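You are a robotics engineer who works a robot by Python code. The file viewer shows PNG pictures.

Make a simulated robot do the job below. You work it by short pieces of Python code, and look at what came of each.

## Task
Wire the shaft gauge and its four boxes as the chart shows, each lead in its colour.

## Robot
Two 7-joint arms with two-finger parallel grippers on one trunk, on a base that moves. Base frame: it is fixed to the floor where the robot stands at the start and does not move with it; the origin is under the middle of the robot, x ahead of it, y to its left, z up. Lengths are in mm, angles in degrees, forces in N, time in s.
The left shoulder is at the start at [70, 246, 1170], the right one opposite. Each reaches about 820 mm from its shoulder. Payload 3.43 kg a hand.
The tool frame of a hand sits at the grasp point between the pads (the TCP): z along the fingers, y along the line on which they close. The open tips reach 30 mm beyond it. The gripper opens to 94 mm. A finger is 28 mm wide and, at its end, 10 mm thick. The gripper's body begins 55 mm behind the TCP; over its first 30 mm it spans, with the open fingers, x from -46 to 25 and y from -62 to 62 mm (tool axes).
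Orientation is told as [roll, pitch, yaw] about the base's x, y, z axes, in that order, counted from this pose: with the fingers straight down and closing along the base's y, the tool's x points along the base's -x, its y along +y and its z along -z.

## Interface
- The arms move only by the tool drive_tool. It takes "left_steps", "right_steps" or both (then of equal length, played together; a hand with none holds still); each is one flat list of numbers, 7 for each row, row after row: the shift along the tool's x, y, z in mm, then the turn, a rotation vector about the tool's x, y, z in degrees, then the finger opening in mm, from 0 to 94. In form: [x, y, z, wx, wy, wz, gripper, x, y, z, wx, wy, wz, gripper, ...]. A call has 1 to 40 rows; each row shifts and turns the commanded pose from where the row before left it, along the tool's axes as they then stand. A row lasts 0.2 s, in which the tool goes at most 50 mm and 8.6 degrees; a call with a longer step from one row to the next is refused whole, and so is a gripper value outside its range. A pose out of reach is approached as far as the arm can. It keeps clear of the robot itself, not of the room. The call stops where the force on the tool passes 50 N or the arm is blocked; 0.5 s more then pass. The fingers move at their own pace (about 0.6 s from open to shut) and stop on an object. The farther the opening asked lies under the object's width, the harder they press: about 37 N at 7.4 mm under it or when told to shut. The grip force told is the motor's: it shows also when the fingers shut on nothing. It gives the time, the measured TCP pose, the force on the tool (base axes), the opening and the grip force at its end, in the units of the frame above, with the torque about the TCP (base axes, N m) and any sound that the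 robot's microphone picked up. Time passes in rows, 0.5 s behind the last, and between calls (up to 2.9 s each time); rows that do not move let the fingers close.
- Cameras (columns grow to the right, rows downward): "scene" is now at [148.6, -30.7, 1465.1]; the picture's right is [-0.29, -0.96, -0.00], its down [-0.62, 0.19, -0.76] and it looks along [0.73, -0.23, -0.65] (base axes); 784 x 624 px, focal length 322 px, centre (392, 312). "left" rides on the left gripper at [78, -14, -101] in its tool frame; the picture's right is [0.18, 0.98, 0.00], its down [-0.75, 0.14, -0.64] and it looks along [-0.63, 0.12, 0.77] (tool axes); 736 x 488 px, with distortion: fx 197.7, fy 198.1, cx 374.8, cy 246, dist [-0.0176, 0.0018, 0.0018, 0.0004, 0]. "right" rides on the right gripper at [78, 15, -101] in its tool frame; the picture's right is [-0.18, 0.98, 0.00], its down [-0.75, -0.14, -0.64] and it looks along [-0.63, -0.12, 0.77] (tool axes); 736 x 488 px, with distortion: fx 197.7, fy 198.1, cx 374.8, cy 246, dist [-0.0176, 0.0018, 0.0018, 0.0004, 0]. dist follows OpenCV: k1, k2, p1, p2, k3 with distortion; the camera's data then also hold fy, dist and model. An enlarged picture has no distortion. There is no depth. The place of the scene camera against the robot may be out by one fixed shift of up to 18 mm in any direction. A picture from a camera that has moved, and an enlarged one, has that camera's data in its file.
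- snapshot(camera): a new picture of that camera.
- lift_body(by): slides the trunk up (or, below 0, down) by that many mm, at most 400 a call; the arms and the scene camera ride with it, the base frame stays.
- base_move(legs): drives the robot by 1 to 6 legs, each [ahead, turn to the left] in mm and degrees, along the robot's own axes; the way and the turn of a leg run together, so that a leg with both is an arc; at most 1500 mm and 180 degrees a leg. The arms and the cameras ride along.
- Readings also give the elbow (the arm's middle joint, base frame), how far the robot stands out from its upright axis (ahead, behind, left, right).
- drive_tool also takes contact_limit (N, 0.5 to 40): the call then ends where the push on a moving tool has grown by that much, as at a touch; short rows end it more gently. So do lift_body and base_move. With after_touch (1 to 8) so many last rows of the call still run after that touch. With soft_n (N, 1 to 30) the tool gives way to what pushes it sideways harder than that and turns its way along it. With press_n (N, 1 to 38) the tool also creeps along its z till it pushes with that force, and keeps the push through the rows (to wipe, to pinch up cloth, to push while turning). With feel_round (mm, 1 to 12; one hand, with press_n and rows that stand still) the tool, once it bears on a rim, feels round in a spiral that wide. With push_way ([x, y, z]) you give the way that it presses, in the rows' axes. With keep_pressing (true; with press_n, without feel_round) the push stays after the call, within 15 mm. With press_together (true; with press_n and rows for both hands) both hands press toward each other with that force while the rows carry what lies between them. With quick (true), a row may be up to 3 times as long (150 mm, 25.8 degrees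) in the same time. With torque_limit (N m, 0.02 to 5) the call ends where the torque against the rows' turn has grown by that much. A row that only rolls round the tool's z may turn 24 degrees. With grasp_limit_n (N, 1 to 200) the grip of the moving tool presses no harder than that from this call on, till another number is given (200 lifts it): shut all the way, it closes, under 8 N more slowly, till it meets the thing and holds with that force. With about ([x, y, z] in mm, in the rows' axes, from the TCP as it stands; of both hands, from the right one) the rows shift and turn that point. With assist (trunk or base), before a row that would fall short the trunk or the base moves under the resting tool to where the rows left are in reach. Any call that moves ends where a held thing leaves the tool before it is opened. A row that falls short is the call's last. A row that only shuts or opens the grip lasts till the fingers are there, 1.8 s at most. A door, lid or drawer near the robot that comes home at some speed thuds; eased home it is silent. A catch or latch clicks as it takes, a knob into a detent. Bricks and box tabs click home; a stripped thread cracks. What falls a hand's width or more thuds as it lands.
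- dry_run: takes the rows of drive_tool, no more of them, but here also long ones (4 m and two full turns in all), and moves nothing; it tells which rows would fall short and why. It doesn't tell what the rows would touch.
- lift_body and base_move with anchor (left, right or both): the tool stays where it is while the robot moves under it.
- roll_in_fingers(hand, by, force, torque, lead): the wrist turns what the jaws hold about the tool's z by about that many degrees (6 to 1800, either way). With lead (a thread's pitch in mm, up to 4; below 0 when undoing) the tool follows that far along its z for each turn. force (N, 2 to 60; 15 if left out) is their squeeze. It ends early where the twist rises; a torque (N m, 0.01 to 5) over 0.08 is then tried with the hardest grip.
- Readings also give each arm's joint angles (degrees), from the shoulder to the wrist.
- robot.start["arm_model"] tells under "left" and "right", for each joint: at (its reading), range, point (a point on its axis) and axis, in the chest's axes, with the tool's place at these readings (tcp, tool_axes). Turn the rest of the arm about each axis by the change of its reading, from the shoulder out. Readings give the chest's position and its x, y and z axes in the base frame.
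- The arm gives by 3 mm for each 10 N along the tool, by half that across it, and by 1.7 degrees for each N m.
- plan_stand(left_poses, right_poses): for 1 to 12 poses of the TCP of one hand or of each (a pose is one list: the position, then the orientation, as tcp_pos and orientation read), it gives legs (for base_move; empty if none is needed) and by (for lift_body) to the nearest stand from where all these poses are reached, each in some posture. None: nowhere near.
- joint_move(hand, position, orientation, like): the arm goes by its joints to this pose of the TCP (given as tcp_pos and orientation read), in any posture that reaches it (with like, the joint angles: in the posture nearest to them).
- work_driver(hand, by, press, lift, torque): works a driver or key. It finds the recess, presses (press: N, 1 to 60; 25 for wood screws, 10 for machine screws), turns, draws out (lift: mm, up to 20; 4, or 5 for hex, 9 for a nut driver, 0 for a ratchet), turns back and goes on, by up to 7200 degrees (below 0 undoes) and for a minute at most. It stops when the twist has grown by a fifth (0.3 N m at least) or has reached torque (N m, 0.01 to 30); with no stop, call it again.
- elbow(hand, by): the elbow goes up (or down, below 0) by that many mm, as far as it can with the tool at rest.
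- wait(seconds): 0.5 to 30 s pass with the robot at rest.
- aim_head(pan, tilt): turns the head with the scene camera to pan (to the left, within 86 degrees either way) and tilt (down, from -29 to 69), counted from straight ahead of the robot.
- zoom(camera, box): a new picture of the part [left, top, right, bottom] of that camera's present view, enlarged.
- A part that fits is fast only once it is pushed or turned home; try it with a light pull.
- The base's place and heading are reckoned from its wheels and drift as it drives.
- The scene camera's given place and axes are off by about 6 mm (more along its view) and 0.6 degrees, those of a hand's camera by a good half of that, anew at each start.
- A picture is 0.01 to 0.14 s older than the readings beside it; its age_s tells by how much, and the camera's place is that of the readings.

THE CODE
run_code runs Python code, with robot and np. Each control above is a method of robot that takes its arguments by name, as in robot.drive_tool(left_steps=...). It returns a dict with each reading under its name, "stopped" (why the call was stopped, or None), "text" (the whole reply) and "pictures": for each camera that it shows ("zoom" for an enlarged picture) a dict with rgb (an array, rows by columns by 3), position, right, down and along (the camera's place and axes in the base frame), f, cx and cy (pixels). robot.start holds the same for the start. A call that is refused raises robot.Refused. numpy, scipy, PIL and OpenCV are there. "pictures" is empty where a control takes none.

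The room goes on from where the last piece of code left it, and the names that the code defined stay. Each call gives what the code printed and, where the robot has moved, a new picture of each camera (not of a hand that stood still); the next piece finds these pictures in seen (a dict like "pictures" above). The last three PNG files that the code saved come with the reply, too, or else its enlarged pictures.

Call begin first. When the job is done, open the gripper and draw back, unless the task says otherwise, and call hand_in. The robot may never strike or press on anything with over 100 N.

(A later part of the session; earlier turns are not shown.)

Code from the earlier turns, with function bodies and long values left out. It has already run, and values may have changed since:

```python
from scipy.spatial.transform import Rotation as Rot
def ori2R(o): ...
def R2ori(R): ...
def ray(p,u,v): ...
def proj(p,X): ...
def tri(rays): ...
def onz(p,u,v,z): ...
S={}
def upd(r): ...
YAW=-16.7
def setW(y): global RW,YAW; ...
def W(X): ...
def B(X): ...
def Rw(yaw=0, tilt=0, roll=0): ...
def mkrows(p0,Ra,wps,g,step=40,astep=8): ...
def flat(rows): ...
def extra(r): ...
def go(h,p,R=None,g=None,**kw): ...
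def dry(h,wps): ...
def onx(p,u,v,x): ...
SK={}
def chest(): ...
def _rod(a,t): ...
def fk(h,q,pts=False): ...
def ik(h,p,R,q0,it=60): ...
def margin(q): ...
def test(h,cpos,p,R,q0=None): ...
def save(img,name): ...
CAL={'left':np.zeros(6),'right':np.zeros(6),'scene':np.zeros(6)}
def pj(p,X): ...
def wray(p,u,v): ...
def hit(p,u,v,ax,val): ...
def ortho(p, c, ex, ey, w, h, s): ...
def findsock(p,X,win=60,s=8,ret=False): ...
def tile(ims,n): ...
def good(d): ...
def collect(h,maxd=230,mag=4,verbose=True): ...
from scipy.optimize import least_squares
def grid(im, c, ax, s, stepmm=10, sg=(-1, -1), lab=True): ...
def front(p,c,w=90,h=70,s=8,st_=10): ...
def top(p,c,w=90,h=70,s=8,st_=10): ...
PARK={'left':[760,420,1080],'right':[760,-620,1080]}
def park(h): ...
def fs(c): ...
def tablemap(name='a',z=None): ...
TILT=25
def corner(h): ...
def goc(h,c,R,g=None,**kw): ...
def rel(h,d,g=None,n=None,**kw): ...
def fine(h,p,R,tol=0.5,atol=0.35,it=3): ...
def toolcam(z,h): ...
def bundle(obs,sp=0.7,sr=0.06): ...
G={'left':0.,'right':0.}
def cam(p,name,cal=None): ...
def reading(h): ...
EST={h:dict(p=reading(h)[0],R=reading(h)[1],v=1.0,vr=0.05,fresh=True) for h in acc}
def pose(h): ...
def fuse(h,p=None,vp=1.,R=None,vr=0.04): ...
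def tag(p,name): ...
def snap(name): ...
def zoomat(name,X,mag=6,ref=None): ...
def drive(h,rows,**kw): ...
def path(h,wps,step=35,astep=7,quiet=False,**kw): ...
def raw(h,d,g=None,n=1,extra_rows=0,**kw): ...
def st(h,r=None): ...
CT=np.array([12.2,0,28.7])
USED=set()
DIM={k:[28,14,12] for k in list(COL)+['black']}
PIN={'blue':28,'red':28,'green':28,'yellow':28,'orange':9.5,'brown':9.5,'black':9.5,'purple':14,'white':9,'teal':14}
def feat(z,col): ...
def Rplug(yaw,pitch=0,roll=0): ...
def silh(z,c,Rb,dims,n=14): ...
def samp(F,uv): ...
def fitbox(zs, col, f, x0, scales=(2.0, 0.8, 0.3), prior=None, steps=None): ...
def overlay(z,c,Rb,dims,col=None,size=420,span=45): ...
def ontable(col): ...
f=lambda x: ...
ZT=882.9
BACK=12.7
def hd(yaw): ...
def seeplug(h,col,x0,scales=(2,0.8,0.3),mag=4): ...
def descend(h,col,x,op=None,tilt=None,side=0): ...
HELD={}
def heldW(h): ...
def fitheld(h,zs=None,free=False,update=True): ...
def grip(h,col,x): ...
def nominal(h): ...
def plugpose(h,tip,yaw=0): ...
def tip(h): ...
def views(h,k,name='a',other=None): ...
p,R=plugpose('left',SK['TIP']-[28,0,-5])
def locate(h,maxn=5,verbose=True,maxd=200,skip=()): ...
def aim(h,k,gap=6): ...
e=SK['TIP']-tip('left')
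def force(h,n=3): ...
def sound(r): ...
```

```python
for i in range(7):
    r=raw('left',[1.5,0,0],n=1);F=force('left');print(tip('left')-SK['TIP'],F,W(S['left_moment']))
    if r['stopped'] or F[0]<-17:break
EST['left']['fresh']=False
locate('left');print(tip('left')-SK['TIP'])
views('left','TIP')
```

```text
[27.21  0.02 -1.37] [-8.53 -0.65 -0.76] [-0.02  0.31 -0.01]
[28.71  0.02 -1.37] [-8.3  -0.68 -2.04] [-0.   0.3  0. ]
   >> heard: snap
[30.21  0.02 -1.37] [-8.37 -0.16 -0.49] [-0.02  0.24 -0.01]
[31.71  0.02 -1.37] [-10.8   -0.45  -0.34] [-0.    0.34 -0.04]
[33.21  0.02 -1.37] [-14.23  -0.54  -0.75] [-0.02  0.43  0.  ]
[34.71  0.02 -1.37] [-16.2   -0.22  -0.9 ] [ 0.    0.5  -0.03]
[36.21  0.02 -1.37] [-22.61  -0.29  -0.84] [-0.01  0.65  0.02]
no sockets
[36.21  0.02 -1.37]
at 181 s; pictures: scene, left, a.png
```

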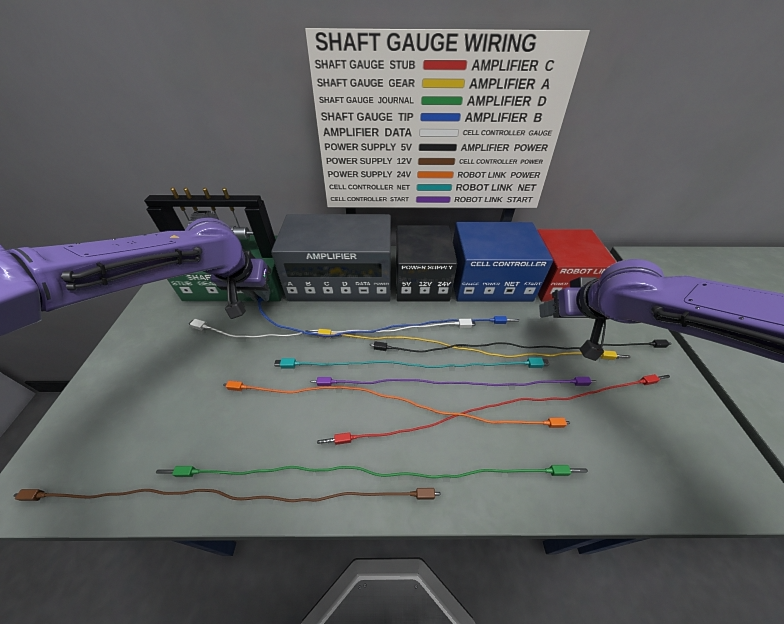

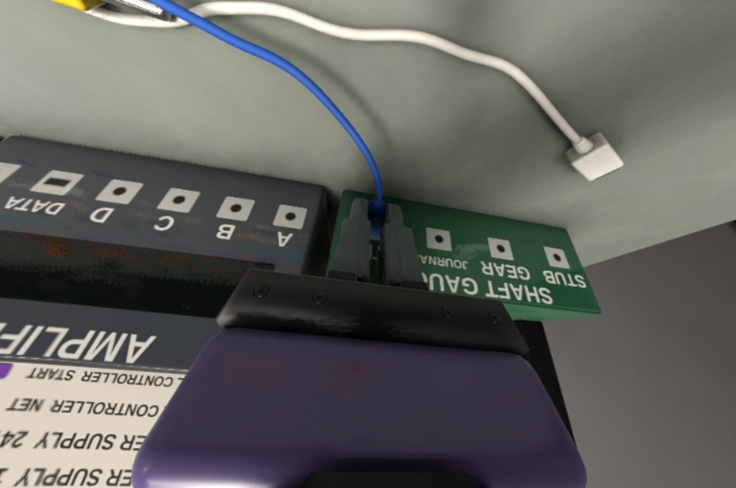

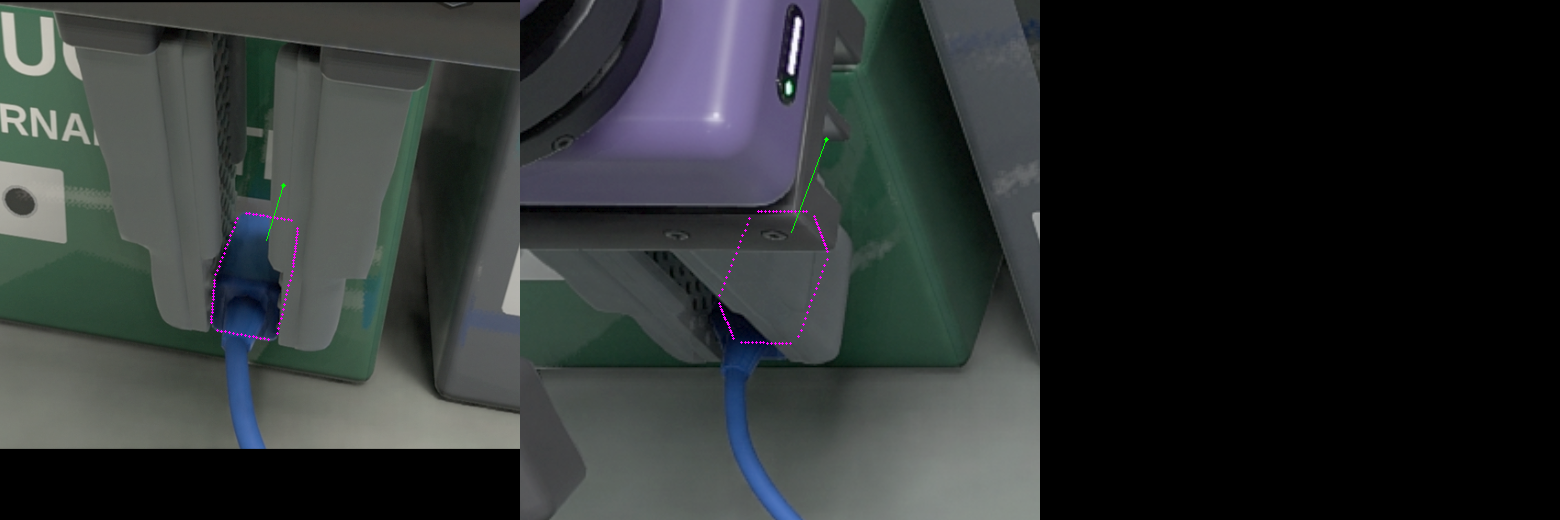

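```python
raw('left',[-7,0,0],n=3);print(force('left'))
for i in range(3):
    raw('left',[-1,0,0]);F=force('left');print(tip('left')-SK['TIP'],F)
    if F[0]>2:break
raw('left',[1,0,0]);print(force('left'))
raw('left',[0,0,0],22,extra_rows=2);st('left')
raw('left',[-12,0,28],n=4);raw('left',[-25,0,10],n=2);st('left')
USED.add('TIP')
def seated(k,col):
    return np.array([SK[k][0]-DIM[col][0]/2,SK[k][1],SK[k][2]]),np.eye(3),DIM[col]
def checkseat(k,col,cams):
    c0,Rb,d=seated(k,col);zs=[zoomat(n,c0,6 if n=='scene' else 5) for n in cams];zs=[z for z in zs if z is not None]
    f=lambda x:(c0+x[:3],Rplug(0,0,x[3]),d)
    x,s=fitbox(zs,col,f,np.zeros(4),prior=lambda x:0.003*np.sum((x/[10,.3,.3,10])**2),steps=[1,.3,.3,2]);print('seat',k,col,x,'score %.2f'%s)
    return [overlay(z,*f(x),size=480,span=32) for z in zs]
raw('left',[0,40,0],60,n=2);locate('left')
save(tile(checkseat('TIP','blue',['left'])+checkseat('TIP','blue',['scene']),2),'a')
```

```text
[-4.57 -0.38 -0.31]
[28.2   0.14 -1.33] [-0.43  0.2  -0.44]
[27.2   0.14 -1.33] [-0.1  -0.22  0.33]
[26.2   0.14 -1.33] [2.94 0.01 0.93]
[2.21 0.27 0.8 ]
   >> left_mean force: [0.41, -0.17, 0.06]
   >> right_mean force: [-0.09, -0.03, 0.03]
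left corner [955.13 192.17 913.39] d_read [0.85 1.87 2.24] rpy [  0.28 -25.01  -0.17] F [0.35 0.21 1.3 ] M [ 0.02  0.01 -0.02] op 21.9 gf 0.0 t 187.8
left corner [918.33 192.55 951.65] d_read [0.66 0.56 0.28] rpy [  0.28 -25.01  -0.17] F [-1.13  0.59  0.6 ] M [-0.02  0.02  0.01] op 21.9 gf 0.0 t 190.1
locate left [-0.46 -0.85  0.57 -0.07 -0.02 -0.03] ['JOURNAL', 'A', 'B', 'STUB', 'C'] maxres 0.03
seat TIP blue [-0.54  0.03  0.03  1.84] score 0.12
seat TIP blue [ 0.71 -0.46 -0.23 -1.57] score 0.36
at 191 s; pictures: scene, left, a.png
```

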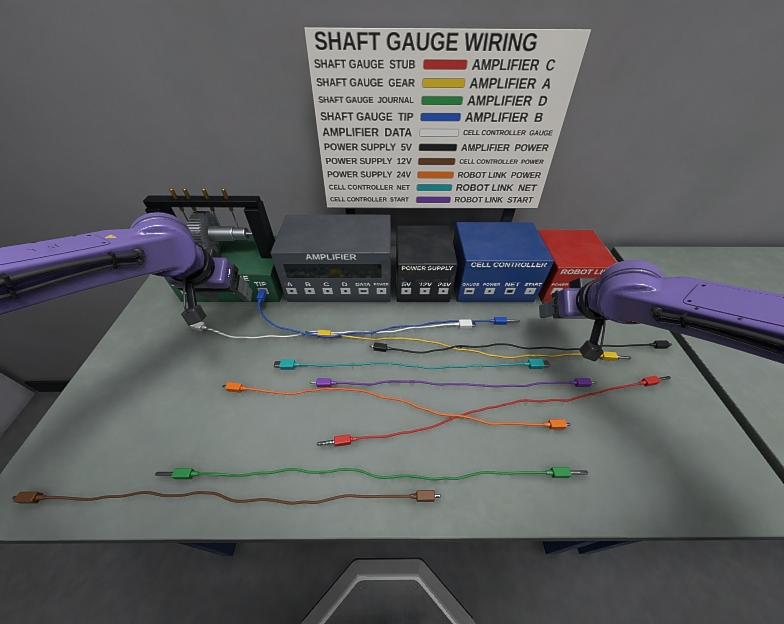

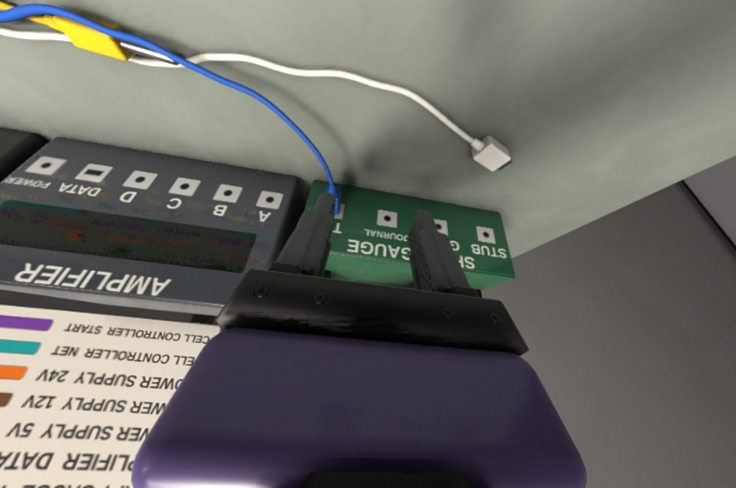

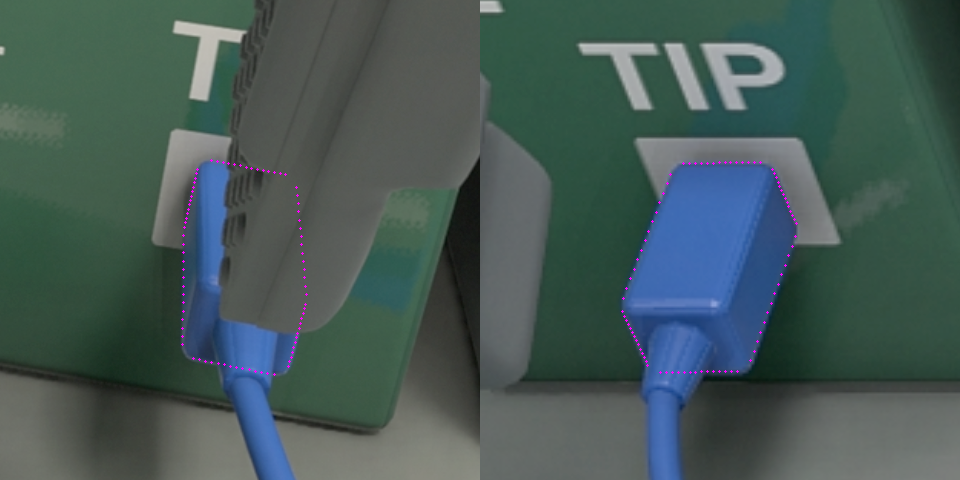

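```python
def park(h):
    p,R=pose(h)
    return path(h,[([min(p[0],890),p[1],max(p[2],1000)],None),(PARK[h],Rw(0,30))],step=40,quiet=True)
park('left');park('right');tablemap()
def Rz(a): return Rot.from_euler('z',a,degrees=True).as_matrix()
def iktest(h,cpos,byaw,cor,R,q0=None):
    p=np.array(cor,float)-R@CT;q0=np.array(S[h+'_joint angles']) if q0 is None else q0
    q,e=ik(h,Rz(-byaw)@(p-cpos),Rz(-byaw)@R,q0);return q,e
for cp,by in [([297,-100,1168],0),([297,-100,1168],15),([297,-100,1168],25),([297,-100,1120],15),([350,-100,1130],0),([340,0,1130],0),([340,40,1130],0)]:
    s=''
    for k in('A','B','C','D','DATA','RPOW','RSTART'):
        q,e=iktest('right',np.array(cp,float),by,[958,SK[k][1],915],Rw(0,25));s+=' %s:%.0f/%.0f'%(k,e,margin(q))
    q,e=iktest('right',np.array(cp,float),by,[915,-350,882],Rw(-90,25));s+=' pick:%.0f/%.0f'%(e,margin(q))
    print(cp,by,s)
```

```text
[297, -100, 1168] 0  A:214/4 B:99/0 C:213/0 D:0/4 DATA:0/16 RPOW:0/57 RSTART:0/59 pick:0/18
[297, -100, 1168] 15  A:9/0 B:0/16 C:0/25 D:0/32 DATA:0/38 RPOW:0/53 RSTART:0/58 pick:0/23
[297, -100, 1168] 25  A:0/25 B:0/33 C:0/39 D:0/46 DATA:0/53 RPOW:0/43 RSTART:0/41 pick:0/29
[297, -100, 1120] 15  A:30/0 B:0/17 C:0/26 D:0/33 DATA:0/40 RPOW:0/53 RSTART:0/57 pick:0/23
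[350, -100, 1130] 0  A:479/0 B:86/0 C:0/6 D:0/15 DATA:0/23 RPOW:0/53 RSTART:0/54 pick:0/17
[340, 0, 1130] 0  A:0/8 B:0/17 C:0/25 D:0/31 DATA:0/37 RPOW:0/54 RSTART:0/55 pick:0/26
[340, 40, 1130] 0  A:0/17 B:0/24 C:0/31 D:0/37 DATA:0/43 RPOW:0/54 RSTART:0/42 pick:0/32
at 196 s; pictures: scene, right, left, a.png
```

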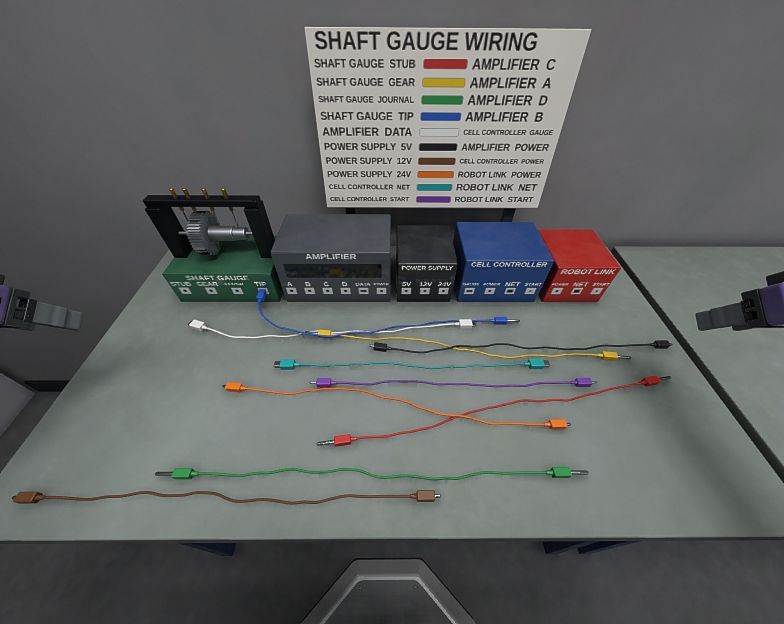

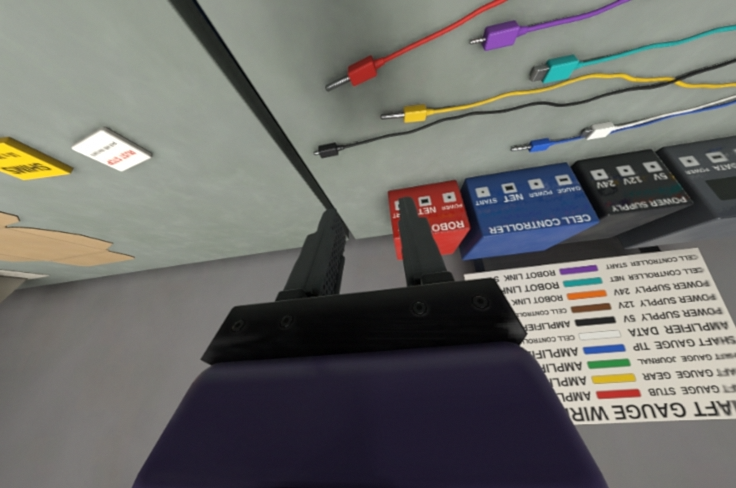

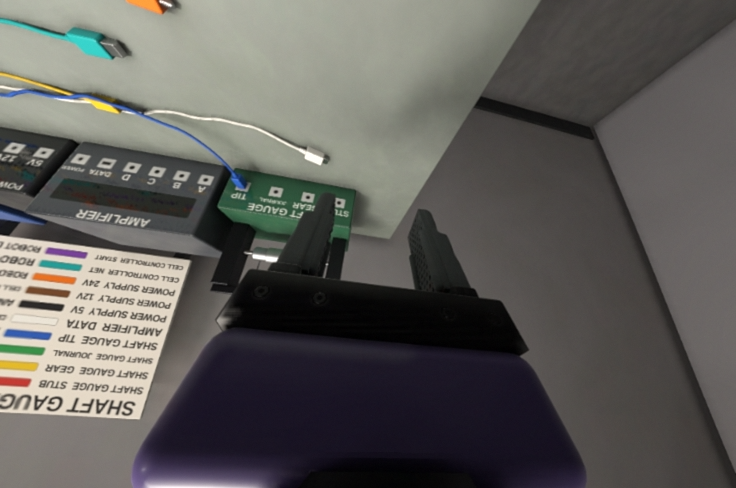

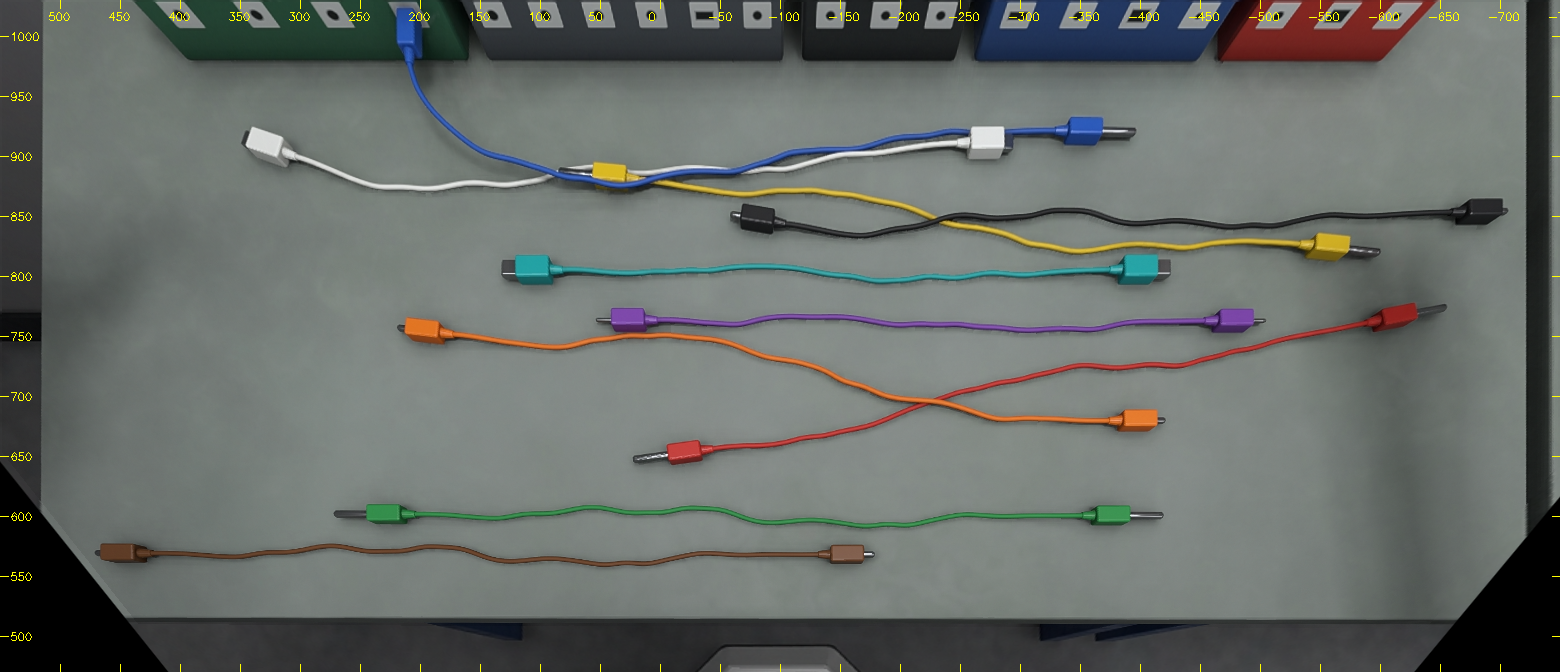

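```python
need=[('right','A',[958,126,915],0),('right','A-',[905,126,925],0),('right','RSTART',[958,-584,915],0),('left','STUB',[958,371,915],0),('left','DATA',[958,-40,915],0),
('right','whiteR',[912,-260,882],-90),('right','blackR',[855,-672,882],-90),('right','tealR',[805,-387,882],-90),('right','purpleR',[763,-465,882],-90),('right','orangeR',[680,-387,882],-90),
('right','blackL',[848,-93,882],88),('left','whiteL',[905,318,882],68),('left','yellowL',[885,30,882],85),('right','yellowL',[885,30,882],85),('left','greenL',[602,217,882],90),('left','redL',[655,-33,882],100),('right','redL',[655,-33,882],100),('left','brownR',[569,-142,882],-90)]
for cp,by in [([297,-100,1168],10),([320,0,1168],5),([320,20,1168],5),([300,0,1168],8),([300,40,1168],5),([330,40,1168],0),([310,70,1168],0),([320,20,1120],5)]:
    s=''
    for h,n,c,yaw in need:
        q,e=iktest(h,np.array(cp,float),by,c,Rw(yaw,25));s+=' %s.%s:%s'%(h[0],n,'X' if e>2 else '%.0f'%margin(q))
    print(cp,by,s)
```

```text
[297, -100, 1168] 10  r.A:X r.A-:1 r.RSTART:55 l.STUB:45 l.DATA:19 r.whiteR:15 r.blackR:42 r.tealR:17 r.purpleR:X r.orangeR:7 r.blackL:50 l.whiteL:41 l.yellowL:7 r.yellowL:35 l.greenL:6 l.redL:X r.redL:20 l.brownR:18
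[320, 0, 1168] 5  r.A:14 r.A-:20 r.RSTART:53 l.STUB:57 l.DATA:14 r.whiteR:19 r.blackR:53 r.tealR:29 r.purpleR:13 r.orangeR:X r.blackL:44 l.whiteL:34 l.yellowL:1 r.yellowL:45 l.greenL:1 l.redL:X r.redL:9 l.brownR:23
[320, 20, 1168] 5  r.A:19 r.A-:23 r.RSTART:46 l.STUB:57 l.DATA:10 r.whiteR:21 r.blackR:51 r.tealR:19 r.purpleR:17 r.orangeR:X r.blackL:43 l.whiteL:31 l.yellowL:X r.yellowL:48 l.greenL:1 l.redL:X r.redL:8 l.brownR:20
[300, 0, 1168] 8  r.A:17 r.A-:23 r.RSTART:48 l.STUB:55 l.DATA:2 r.whiteR:21 r.blackR:53 r.tealR:24 r.purpleR:15 r.orangeR:X r.blackL:45 l.whiteL:32 l.yellowL:X r.yellowL:48 l.greenL:3 l.redL:X r.redL:10 l.brownR:22
[300, 40, 1168] 5  r.A:20 r.A-:25 r.RSTART:24 l.STUB:58 l.DATA:X r.whiteR:24 r.blackR:33 r.tealR:22 r.purpleR:22 r.orangeR:3 r.blackL:48 l.whiteL:29 l.yellowL:X r.yellowL:49 l.greenL:1 l.redL:X r.redL:10 l.brownR:18
[330, 40, 1168] 0  r.A:15 r.A-:21 r.RSTART:35 l.STUB:54 l.DATA:17 r.whiteR:21 r.blackR:42 r.tealR:29 r.purpleR:21 r.orangeR:1 r.blackL:46 l.whiteL:31 l.yellowL:0 r.yellowL:45 l.greenL:0 l.redL:X r.redL:9 l.brownR:20
[310, 70, 1168] 0  r.A:19 r.A-:24 r.RSTART:X l.STUB:55 l.DATA:5 r.whiteR:25 r.blackR:X r.tealR:30 r.purpleR:28 r.orangeR:8 r.blackL:51 l.whiteL:27 l.yellowL:X r.yellowL:47 l.greenL:0 l.redL:X r.redL:11 l.brownR:17
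[320, 20, 1120] 5  r.A:19 r.A-:24 r.RSTART:48 l.STUB:54 l.DATA:11 r.whiteR:21 r.blackR:52 r.tealR:19 r.purpleR:15 r.orangeR:X r.blackL:41 l.whiteL:33 l.yellowL:X r.yellowL:50 l.greenL:4 l.redL:X r.redL:6 l.brownR:20
at 196 s; pictures: none, as the robot has not moved
```

```python
OW=np.zeros(3)
def WP(X): return RW.T@np.array(X,float)+OW
def reading(h): return WP(S[h+'_tcp_pos']), RW.T@ori2R(S[h+'_orientation'])
def chest(): return WP(S['chest position']), RW.T@np.array(S['chest axes']).T
def _cam(p,name,cal=None):
    c=CAL[name] if cal is None else cal
    Rm=RW.T@np.array([p['right'],p['down'],p['along']]).T
    U,_,Vt=np.linalg.svd(Rm);Rm=U@Vt
    return WP(p['position'])+Rm@c[:3], Rm@Rot.from_rotvec(np.radians(c[3:6])).as_matrix()
def byaw():
    Rc_=chest()[1];return np.degrees(np.arctan2(Rc_[1,0],Rc_[0,0]))
def park(h):
    p,R=pose(h);c,_=chest();by=byaw();sg=1 if h=='left' else -1
    t=Rz(by)@np.array([420,500*sg,0])+[c[0],c[1],1110]
    return path(h,[([min(p[0],890),p[1],max(p[2],1020)],None),(t,Rw(by,25))],step=40,quiet=True)
def resync():
    for h in EST: EST[h]=dict(p=reading(h)[0],R=reading(h)[1],v=1.0,vr=0.02,fresh=True)
def register():
    global OW
    ref=snap('scene');rs=[]
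    for k,X in SK.items():
        if k in USED: continue
        p=zoomat('scene',X,6,ref)
        if p is None: continue
        d=findsock(p,X,win=52,s=5)
        if good(d): o=cam(p,'scene')[0];dd=d['X']-o;rs.append((X,o,dd/np.linalg.norm(dd)))
    c=chest()[0]
    def f(x):
        Rr=Rz(x[2]);return np.r_[np.concatenate([np.cross(X-(c+Rr@(o-c)+[x[0],x[1],x[3]]),Rr@d)/0.5 for X,o,d in rs]),x/np.array([6,6,0.7,0.7])]
    s=least_squares(f,np.zeros(4),loss='soft_l1');x=s.x
    print('register',len(rs),x,'maxres',np.abs(s.fun).max()*0.5)
    Rr=Rz(x[2]);OW=c+Rr@(OW-c)+[x[0],x[1],0];setW(YAW-x[2]);resync()
def basemove(legs):
    r=upd(robot.base_move(legs=legs));print(r['stopped']);upd(robot.wait(seconds=1));resync();print('chest',chest()[0],byaw())
park('left');park('right')
basemove([[0,-30.6],[-97,0],[0,60],[115,0],[0,-25]])
upd(robot.aim_head(pan=-12,tilt=48));upd(robot.wait(seconds=0.5))
register();print('chest',chest()[0],byaw())
tablemap();None
```

```text
None
chest [ 311.53   11.88 1167.3 ] 6.31673537622511
register 19 [ 0.77 -0.91  0.19 -0.57] maxres 0.4071338522516313
chest [ 312.4   11.  1167.3] 6.507785123649982
at 209 s; pictures: scene, right, left, a.png
```

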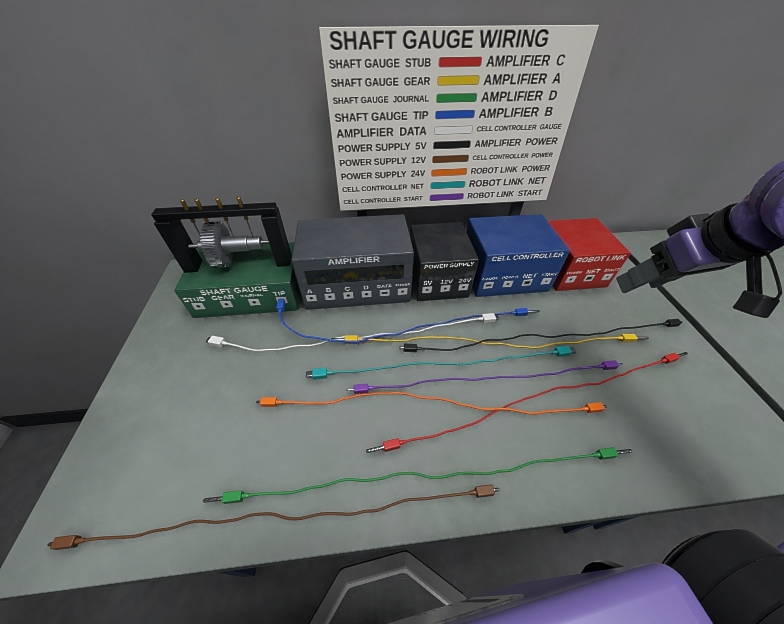

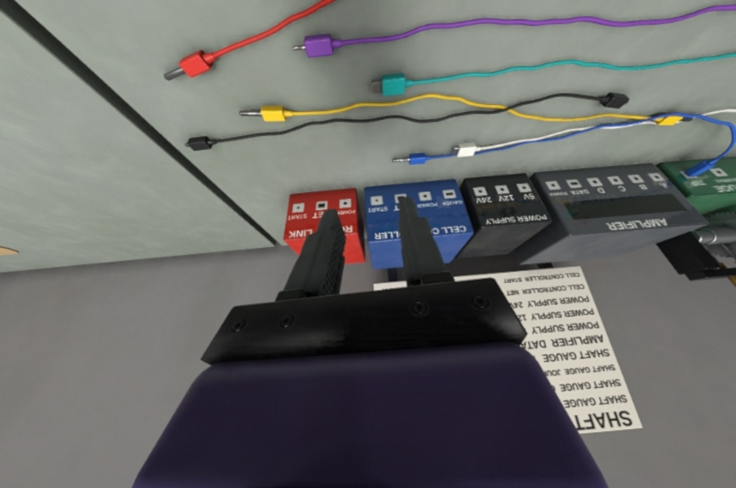

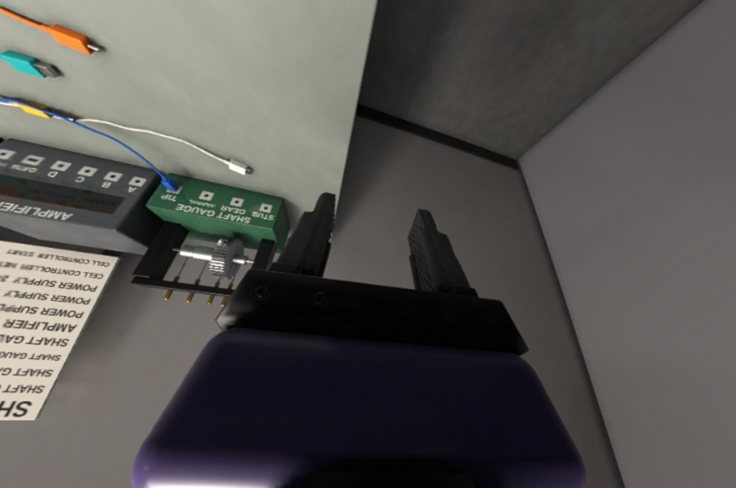

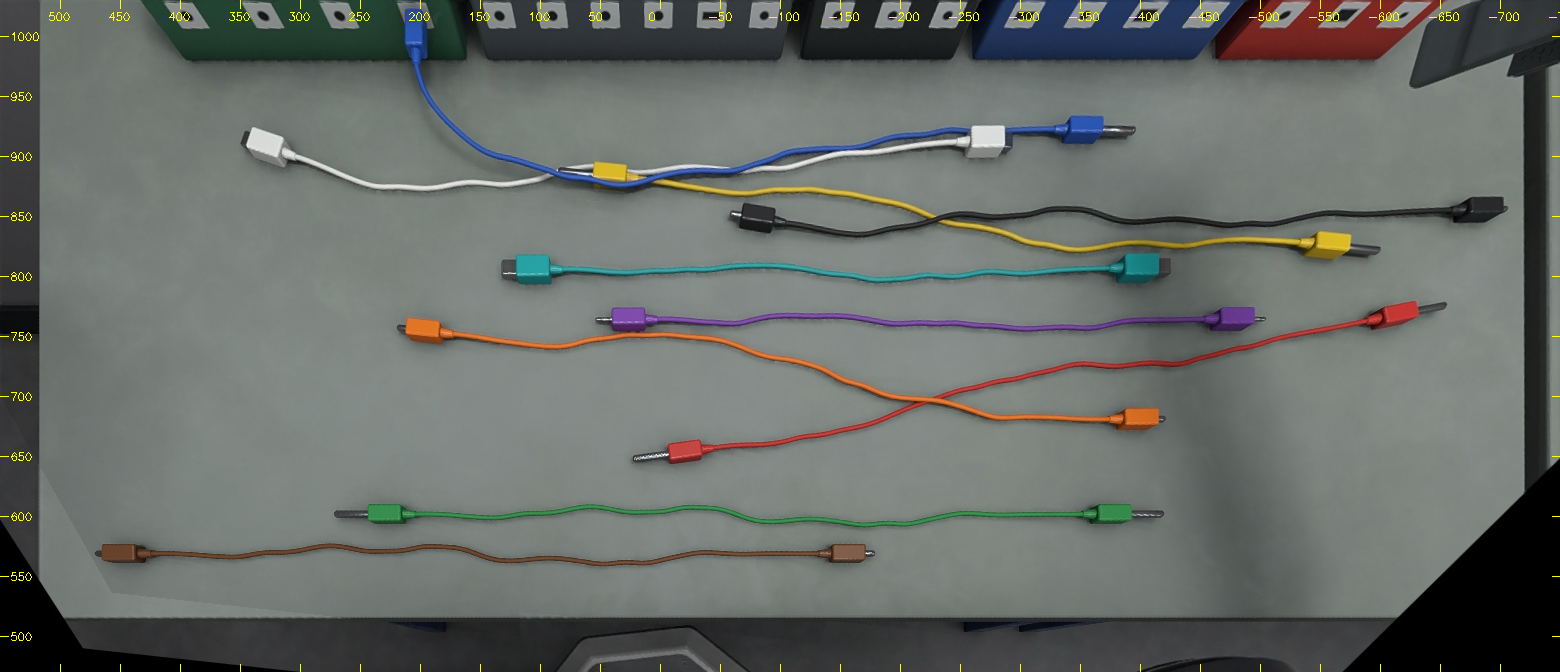

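```python
def feasible(h,wps):
    p,R=pose(h);rows=mkrows(p,R,wps,G[h],120,25)
    t=robot.dry_run(**{h+'_steps':flat(rows)})['text']
    return t
def cw(c,R,g=None): return (np.array(c,float)-R@CT,R,g)
def hover(h,col,x0,via=(),dz=40,check=True):
    x0=np.array(x0,float);x,zs=seeplug('scene',col,x0) if check else (x0,None)
    R=Rw(x[2],TILT);c=np.array([x[0],x[1],ZT+dz])-(BACK+8)*hd(x[2])
    if c[0]>915: c[0]=915+(c[0]-915)*0.3
    wps=list(via)+[cw(c+[0,0,45],R,DIM[col][1]+12),cw(c,R)]
    t=feasible(h,wps)
    if 'short' in t and 'would fall short' in t or 'short by' in t: print(t);return None
    path(h,wps);raw(h,[0,0,0]);print('q',S[h+'_joint angles'])
    x2,z=seeplug(h,col,x,scales=(1.5,0.6,0.3))
    ims=[overlay(z,*ontable(col)(x2),col)]
    if zs is not None: ims.append(overlay(zs,*ontable(col)(x),col))
    return x2,ims
print(feasible('right',[cw([900,-330,1000],Rw(-90,25))]))
x,ims=hover('right','blue',[922,-353,-90],via=[cw([860,-380,1030],Rw(-45,25))])
save(tile(ims,3),'a')
```

```text
every row is in reach
plug scene blue [ 922.79 -352.89  -91.06] score 0.43
right corner [ 917.63 -331.72  922.32] d_read [ 0.02  0.07 -0.08] rpy [  0.   -25.08 -91.03] F [ 0.31 -0.64 -0.4 ] M [-0.01 -0.   -0.01] op 25.5 gf 0.1 t 212.6
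   >> left_mean force: [0.17, -0.04, -0.01]
   >> right_mean force: [0.41, -0.49, 0.01]
q [115.8, 44.5, 44.0, 81.4, -57.5, -98.3, 158.0]
plug right blue [ 922.83 -351.55  -91.43] score 0.28
at 213 s; pictures: scene, right, a.png
```

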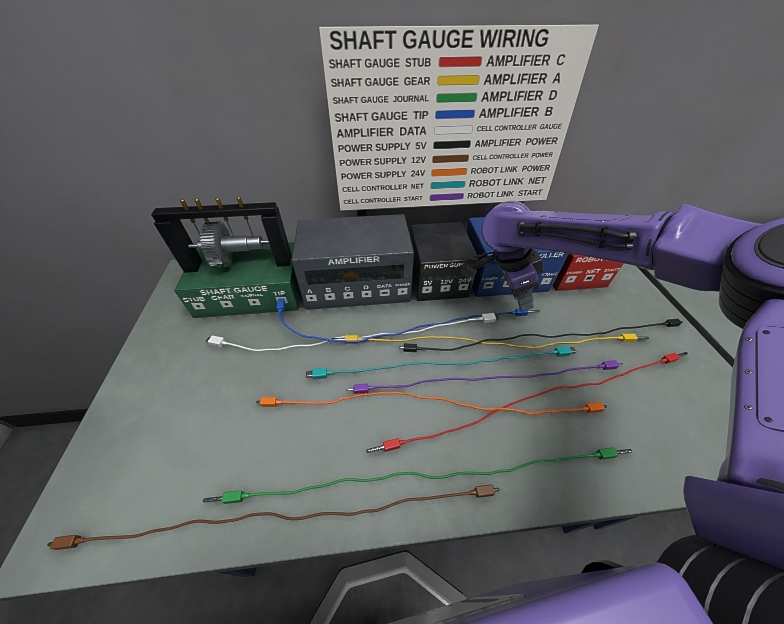

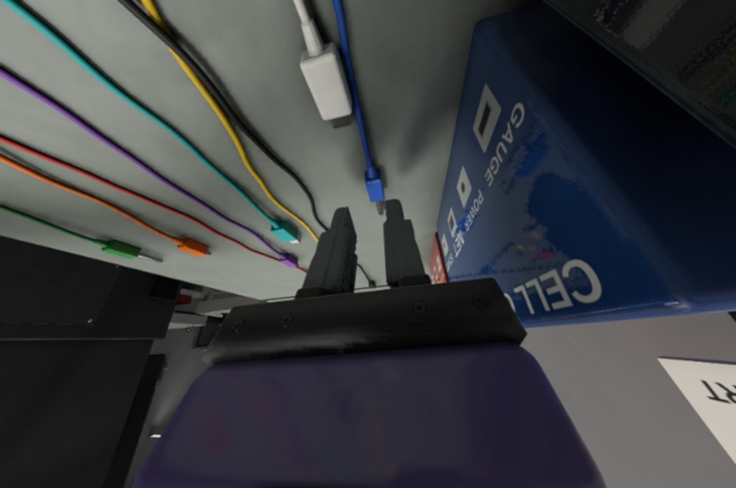

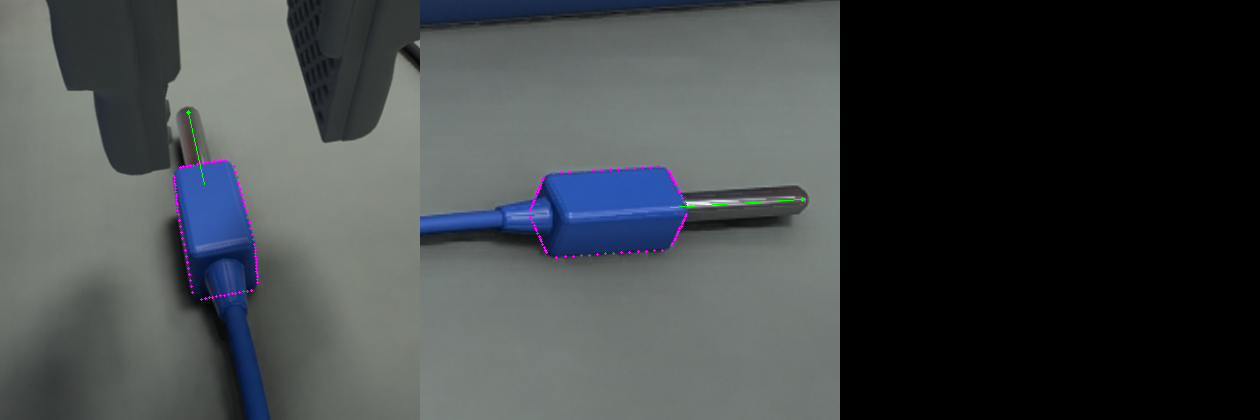

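```python
for k in('blue','red','green','yellow'): PIN[k]=28.5
def take(h,col,x,lift=35,op=None,side=0):
    if not descend(h,col,x,op=op,side=side): return None
    x2,z2=seeplug(h,col,x,scales=(0.8,0.3));print('shift since hover',x2-x)
    x2=np.array(x2);x2[2]=x[2]
    ims=[overlay(z2,*ontable(col)(x2),col,span=35)]
    grip(h,col,x2)
    raw(h,[-0.25*lift*(corner(h)[0]>900),0,lift],n=max(2,int(lift/9)));st(h)
    ims+=fitheld(h,update=False)
    zc=zoomat('scene',heldW(h)[0],6);ims.append(overlay(zc,*heldW(h),col))
    return ims
ims=take('right','blue',x)
if ims: save(tile(ims,3),'a')
```

```text
>> stopped in row 6 (right hand): the force on the tool changed by as much as was asked; the commanded pose now lies on the row's line, as far along as the tool got
right corner [ 923.2  -339.58  881.13] d_read [ 1.03 -0.64  0.  ] rpy [  0.   -25.   -91.43] F [ 0.56 -0.77  0.1 ] M [ 0.    0.   -0.03] op 23.5 gf 0.0 t 217.3
contact dz -0.4669762811885221
plug right blue [ 922.75 -350.64  -90.64] score 0.25
shift since hover [-0.09  0.91  0.79]
   >> left_mean force: [-0.24, -0.14, 0.05]
   >> right_mean force: [-0.09, 0.28, 0.34]
right corner [ 923.2  -339.58  882.2 ] d_read [ 1.1  -0.52 -1.07] rpy [  0.   -25.   -91.43] F [ 0.91 -0.55 -0.6 ] M [-0.01 -0.01 -0.01] op 13.0 gf 37.0 t 218.6
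right corner [ 914.51 -339.81  917.12] d_read [ 0.61 -2.43 -0.79] rpy [  0.   -25.   -91.43] F [-0.72  0.3  -0.3 ] M [-0.    0.01 -0.02] op 13.0 gf 36.7 t 219.9
held fit [ 0.81  0.17 -0.04  0.48 -0.65 -0.31] score 0.17 centre in tool [-1.45  0.29 26.95]
at 220 s; pictures: scene, right, a.png
```

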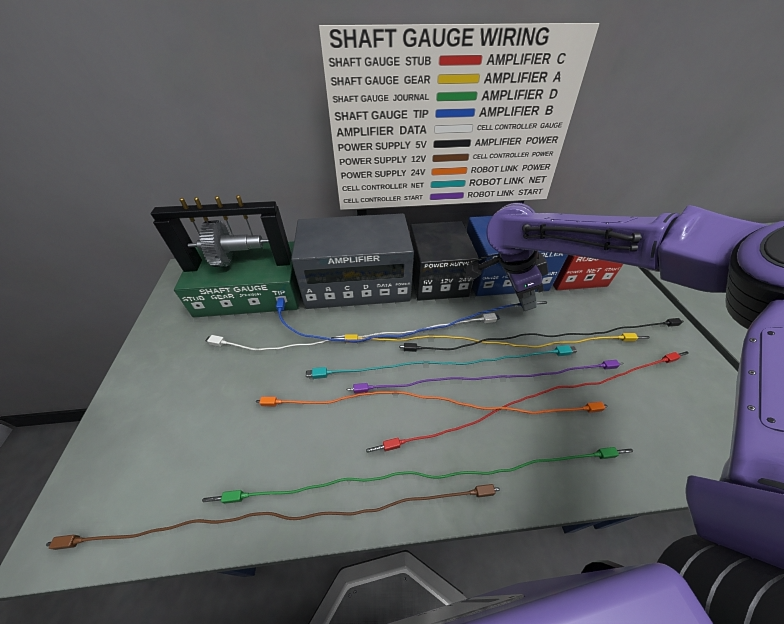

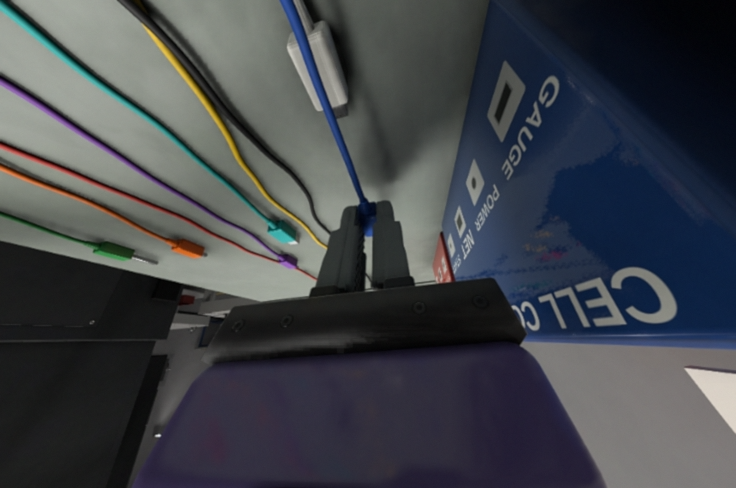

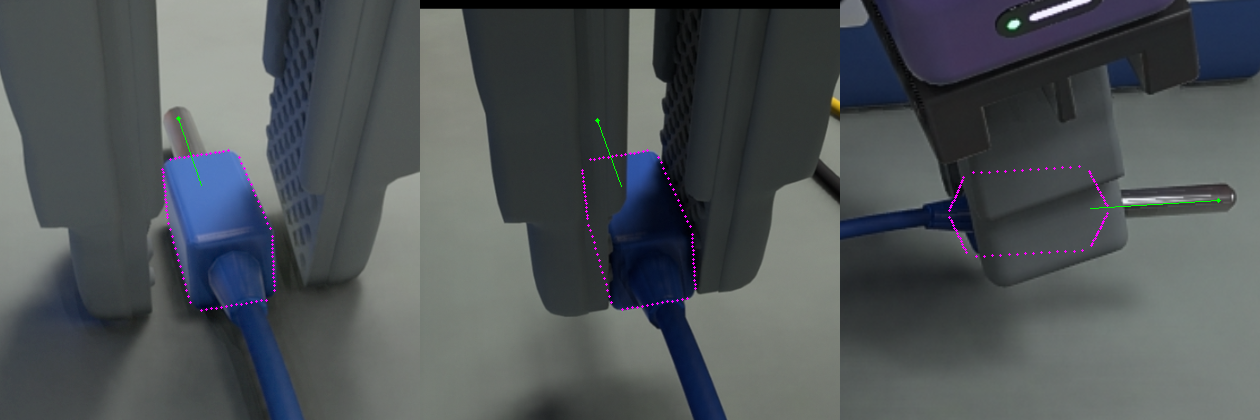

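```python
fitheld('right');nominal('right')
wps=[cw([900,-300,1000],Rw(-55,25)),cw([905,-150,1010],Rw(10,25)),cw([910,0,980],Rw(45,25))]
print(feasible('right',wps))
path('right',wps,step=25,astep=6);tablemap();None
```

```text
held fit [ 0.62  0.27 -0.05  0.42 -0.75 -0.64] score 0.17 centre in tool [-1.48  0.27 27.02]
every row is in reach
right corner [912.42  -0.9  979.47] d_read [ 0.18 -0.07 -0.04] rpy [ -0.09 -25.09  45.15] F [-0.47  0.17 -0.5 ] M [-0.03 -0.01 -0.04] op 13.0 gf 37.0 t 225.6
at 226 s; pictures: scene, right, a.png
```

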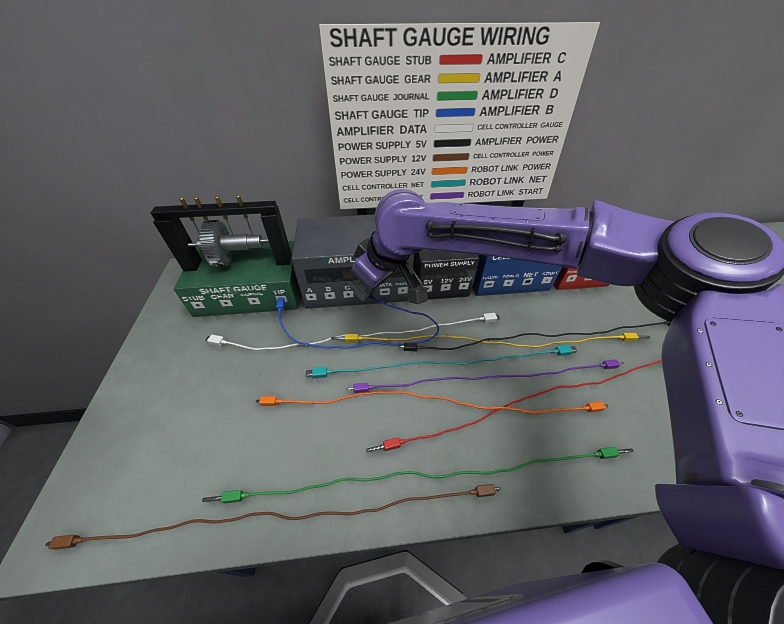

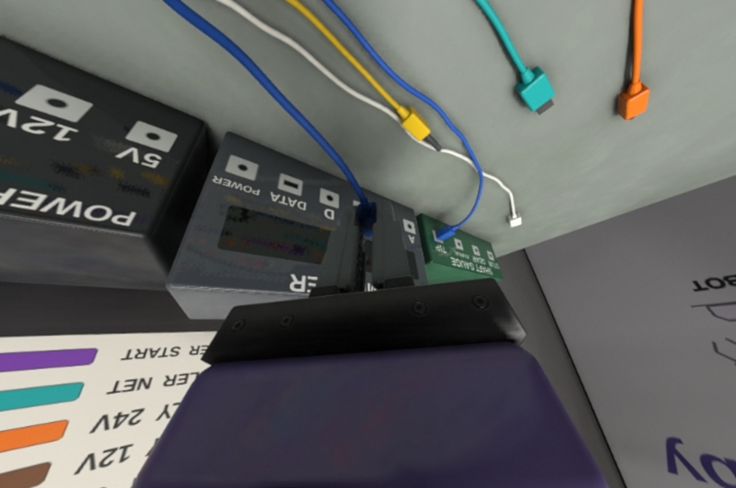

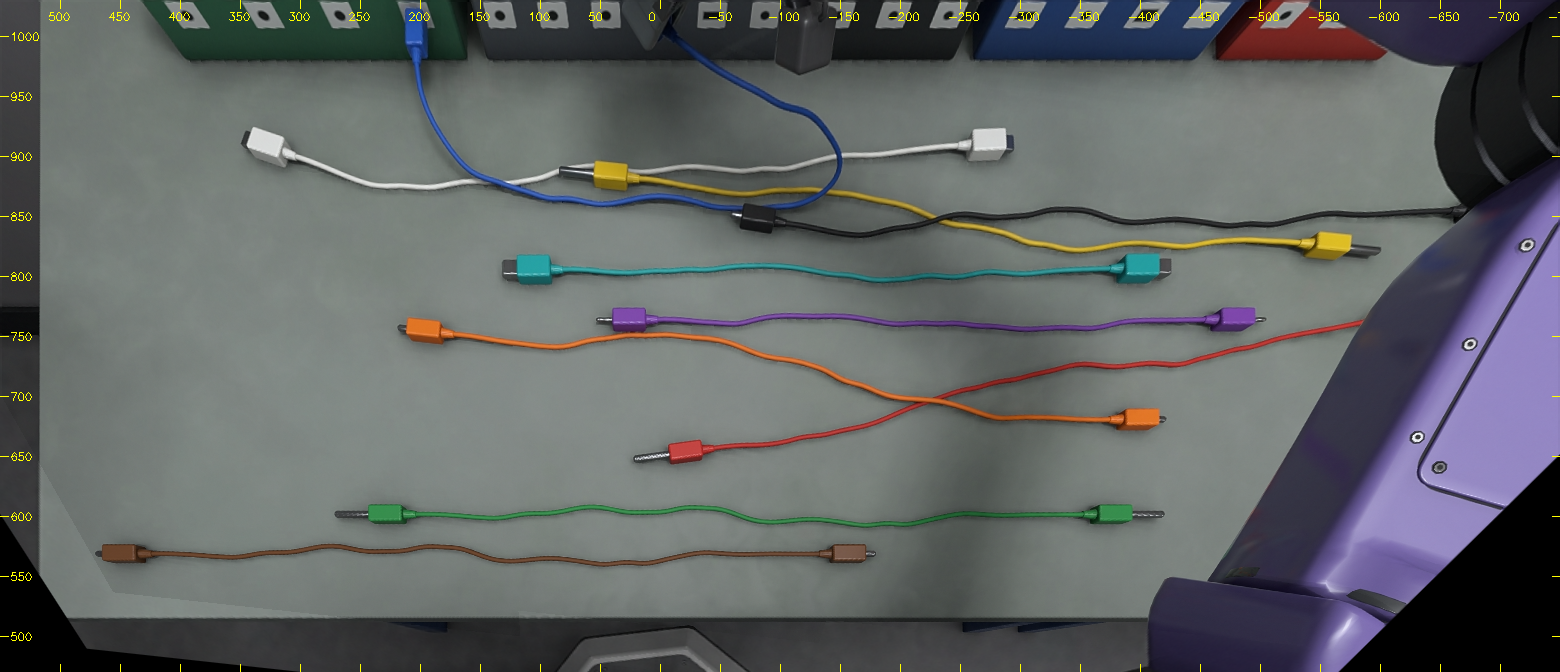

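```python
def insert(h,k,bias=(0,-0.5),fmax=17):
    col=HELD[h]['col'];L=PIN[col];snapd=False
    e=SK[k]-tip(h);raw(h,[0,e[1]+bias[0],e[2]+bias[1]])
    F0=force(h);dep=lambda:(tip(h)-SK[k])[0]
    d=min(5,L*0.45)-dep()
    r=raw(h,[d,0,0],n=int(np.ceil(d/1.2)),contact_limit=6);F=force(h)
    print('entry',tip(h)-SK[k],F,W(S[h+'_moment']),r['stopped'] is not None)
    if (r['stopped'] and dep()<2.5) or (F[0]<-9): return 'blocked'
    for i in range(30):
        lat=np.where(np.abs(F[1:])>1.2,F[1:],0)
        stp=4.5 if dep()<L-6 else 1.5
        if lat.any(): raw(h,[0,*np.clip(0.25*lat,-1,1)])
        r=raw(h,[stp,0,0],n=int(np.ceil(stp/1.5)));snapd|='heard' in r['text'];r2=robot.wait(seconds=0.5);upd(r2);F=W(r2[h+'_mean force'])
        if 'heard' in r2['text']: snapd=True;print('   >> heard (wait)')
        print('  ',tip(h)-SK[k],F,W(S[h+'_moment']))
        if F[0]<-fmax or r['stopped'] or dep()>L+11: break
    EST[h]['fresh']=False
    print('snap',snapd,'unloaded depth %.1f of %.1f'%(dep()+F[0]*0.38,L))
    return 'home' if snapd else 'nosnap'
def release(h,k,pull=True):
    col=HELD[h]['col'];F=force(h)
    raw(h,[F[0]*0.33,0,0],n=3);F=force(h)
    if pull:
        for i in range(5):
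            if F[0]>1.8:break
            raw(h,[-1,0,0]);F=force(h)
        print('pull',F,(tip(h)-SK[k])[0]);raw(h,[1.2,0,0])
    raw(h,[0,0,0],DIM[col][1]+6,extra_rows=2)
    raw(h,[-10,0,28],n=4);raw(h,[-35,0,15],n=2);st(h);USED.add(k);SEAT[k]=col;HELD.pop(h)
SEAT={'TIP':'blue'}
p,R=plugpose('right',SK['B']-[22,0,-5])
wps=[cw([915,70,950],Rw(30,25)),(p,R)];print(feasible('right',wps))
path('right',wps,step=15,astep=6)
aim('right','B');fitheld('right',update=False)
res=insert('right','B');print(res);views('right','B')
```

```text
every row is in reach
right corner [908.11  85.53 920.69] d_read [-0.25  0.3   0.44] rpy [  0.19 -24.81  -0.21] F [ 0.49  1.1  -0.7 ] M [-0.02 -0.02 -0.02] op 13.0 gf 36.7 t 228.4
   >> left_mean force: [-0.21, 0.41, -0.22]
   >> right_mean force: [0.49, -0.38, -0.1]
locate right [-1.41 -0.89  0.26 -0.02  0.02 -0.09] ['A', 'D', 'DATA', 'JOURNAL', 'APOW'] maxres 0.02
   >> left_mean force: [0.44, -0.39, 0.25]
   >> right_mean force: [0.31, 0.13, 0.36]
locate right [-0.41 -0.27 -0.09  0.22  0.02  0.24] ['A', 'D', 'DATA', 'JOURNAL', 'APOW'] maxres 0.08
tip-sock [-6.39  0.79 -0.25]
held fit [-0.07  0.25 -0.04  0.35 -0.42 -0.86] score 0.14 centre in tool [-1.4   0.25 27.03]
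entry [ 4.96  0.02 -0.44] [-0.96 -0.4   0.96] [-0.01 -0.04 -0.03] False
   [ 9.42  0.06 -0.33] [-2.05 -0.25  0.1 ] [-0.04  0.03  0.01]
   [13.96  0.07 -0.25] [-2.09 -1.23  1.41] [-0.04 -0.   -0.06]
   [18.31 -0.18  0.09] [-4.86 -0.75 -0.1 ] [-0.03  0.14 -0.07]
   [22.44 -0.17  0.1 ] [-9.05 -1.39  1.01] [-0.02  0.16 -0.07]
   [26.54 -0.4   0.18] [-7.83 -0.68 -0.36] [ 0.03  0.2  -0.04]
   [28.04 -0.4   0.18] [-7.8   0.76  0.07] [0.   0.23 0.04]
   [29.54 -0.4   0.18] [-7.99  0.89 -0.29] [0.02 0.21 0.02]
   >> heard (wait)
   [31.04 -0.4   0.18] [-8.15  0.97 -0.54] [ 0.04  0.21 -0.02]
   [32.54 -0.4   0.18] [-10.15  -0.06   0.67] [-0.01  0.21 -0.04]
   [34.04 -0.4   0.18] [-15.02  -1.87   0.26] [-0.02  0.28 -0.06]
   [35.54 -0.86  0.18] [-17.55  -2.68   0.18] [-0.03  0.3  -0.11]
snap True unloaded depth 28.9 of 28.5
home
at 250 s; pictures: scene, right, a.png
```

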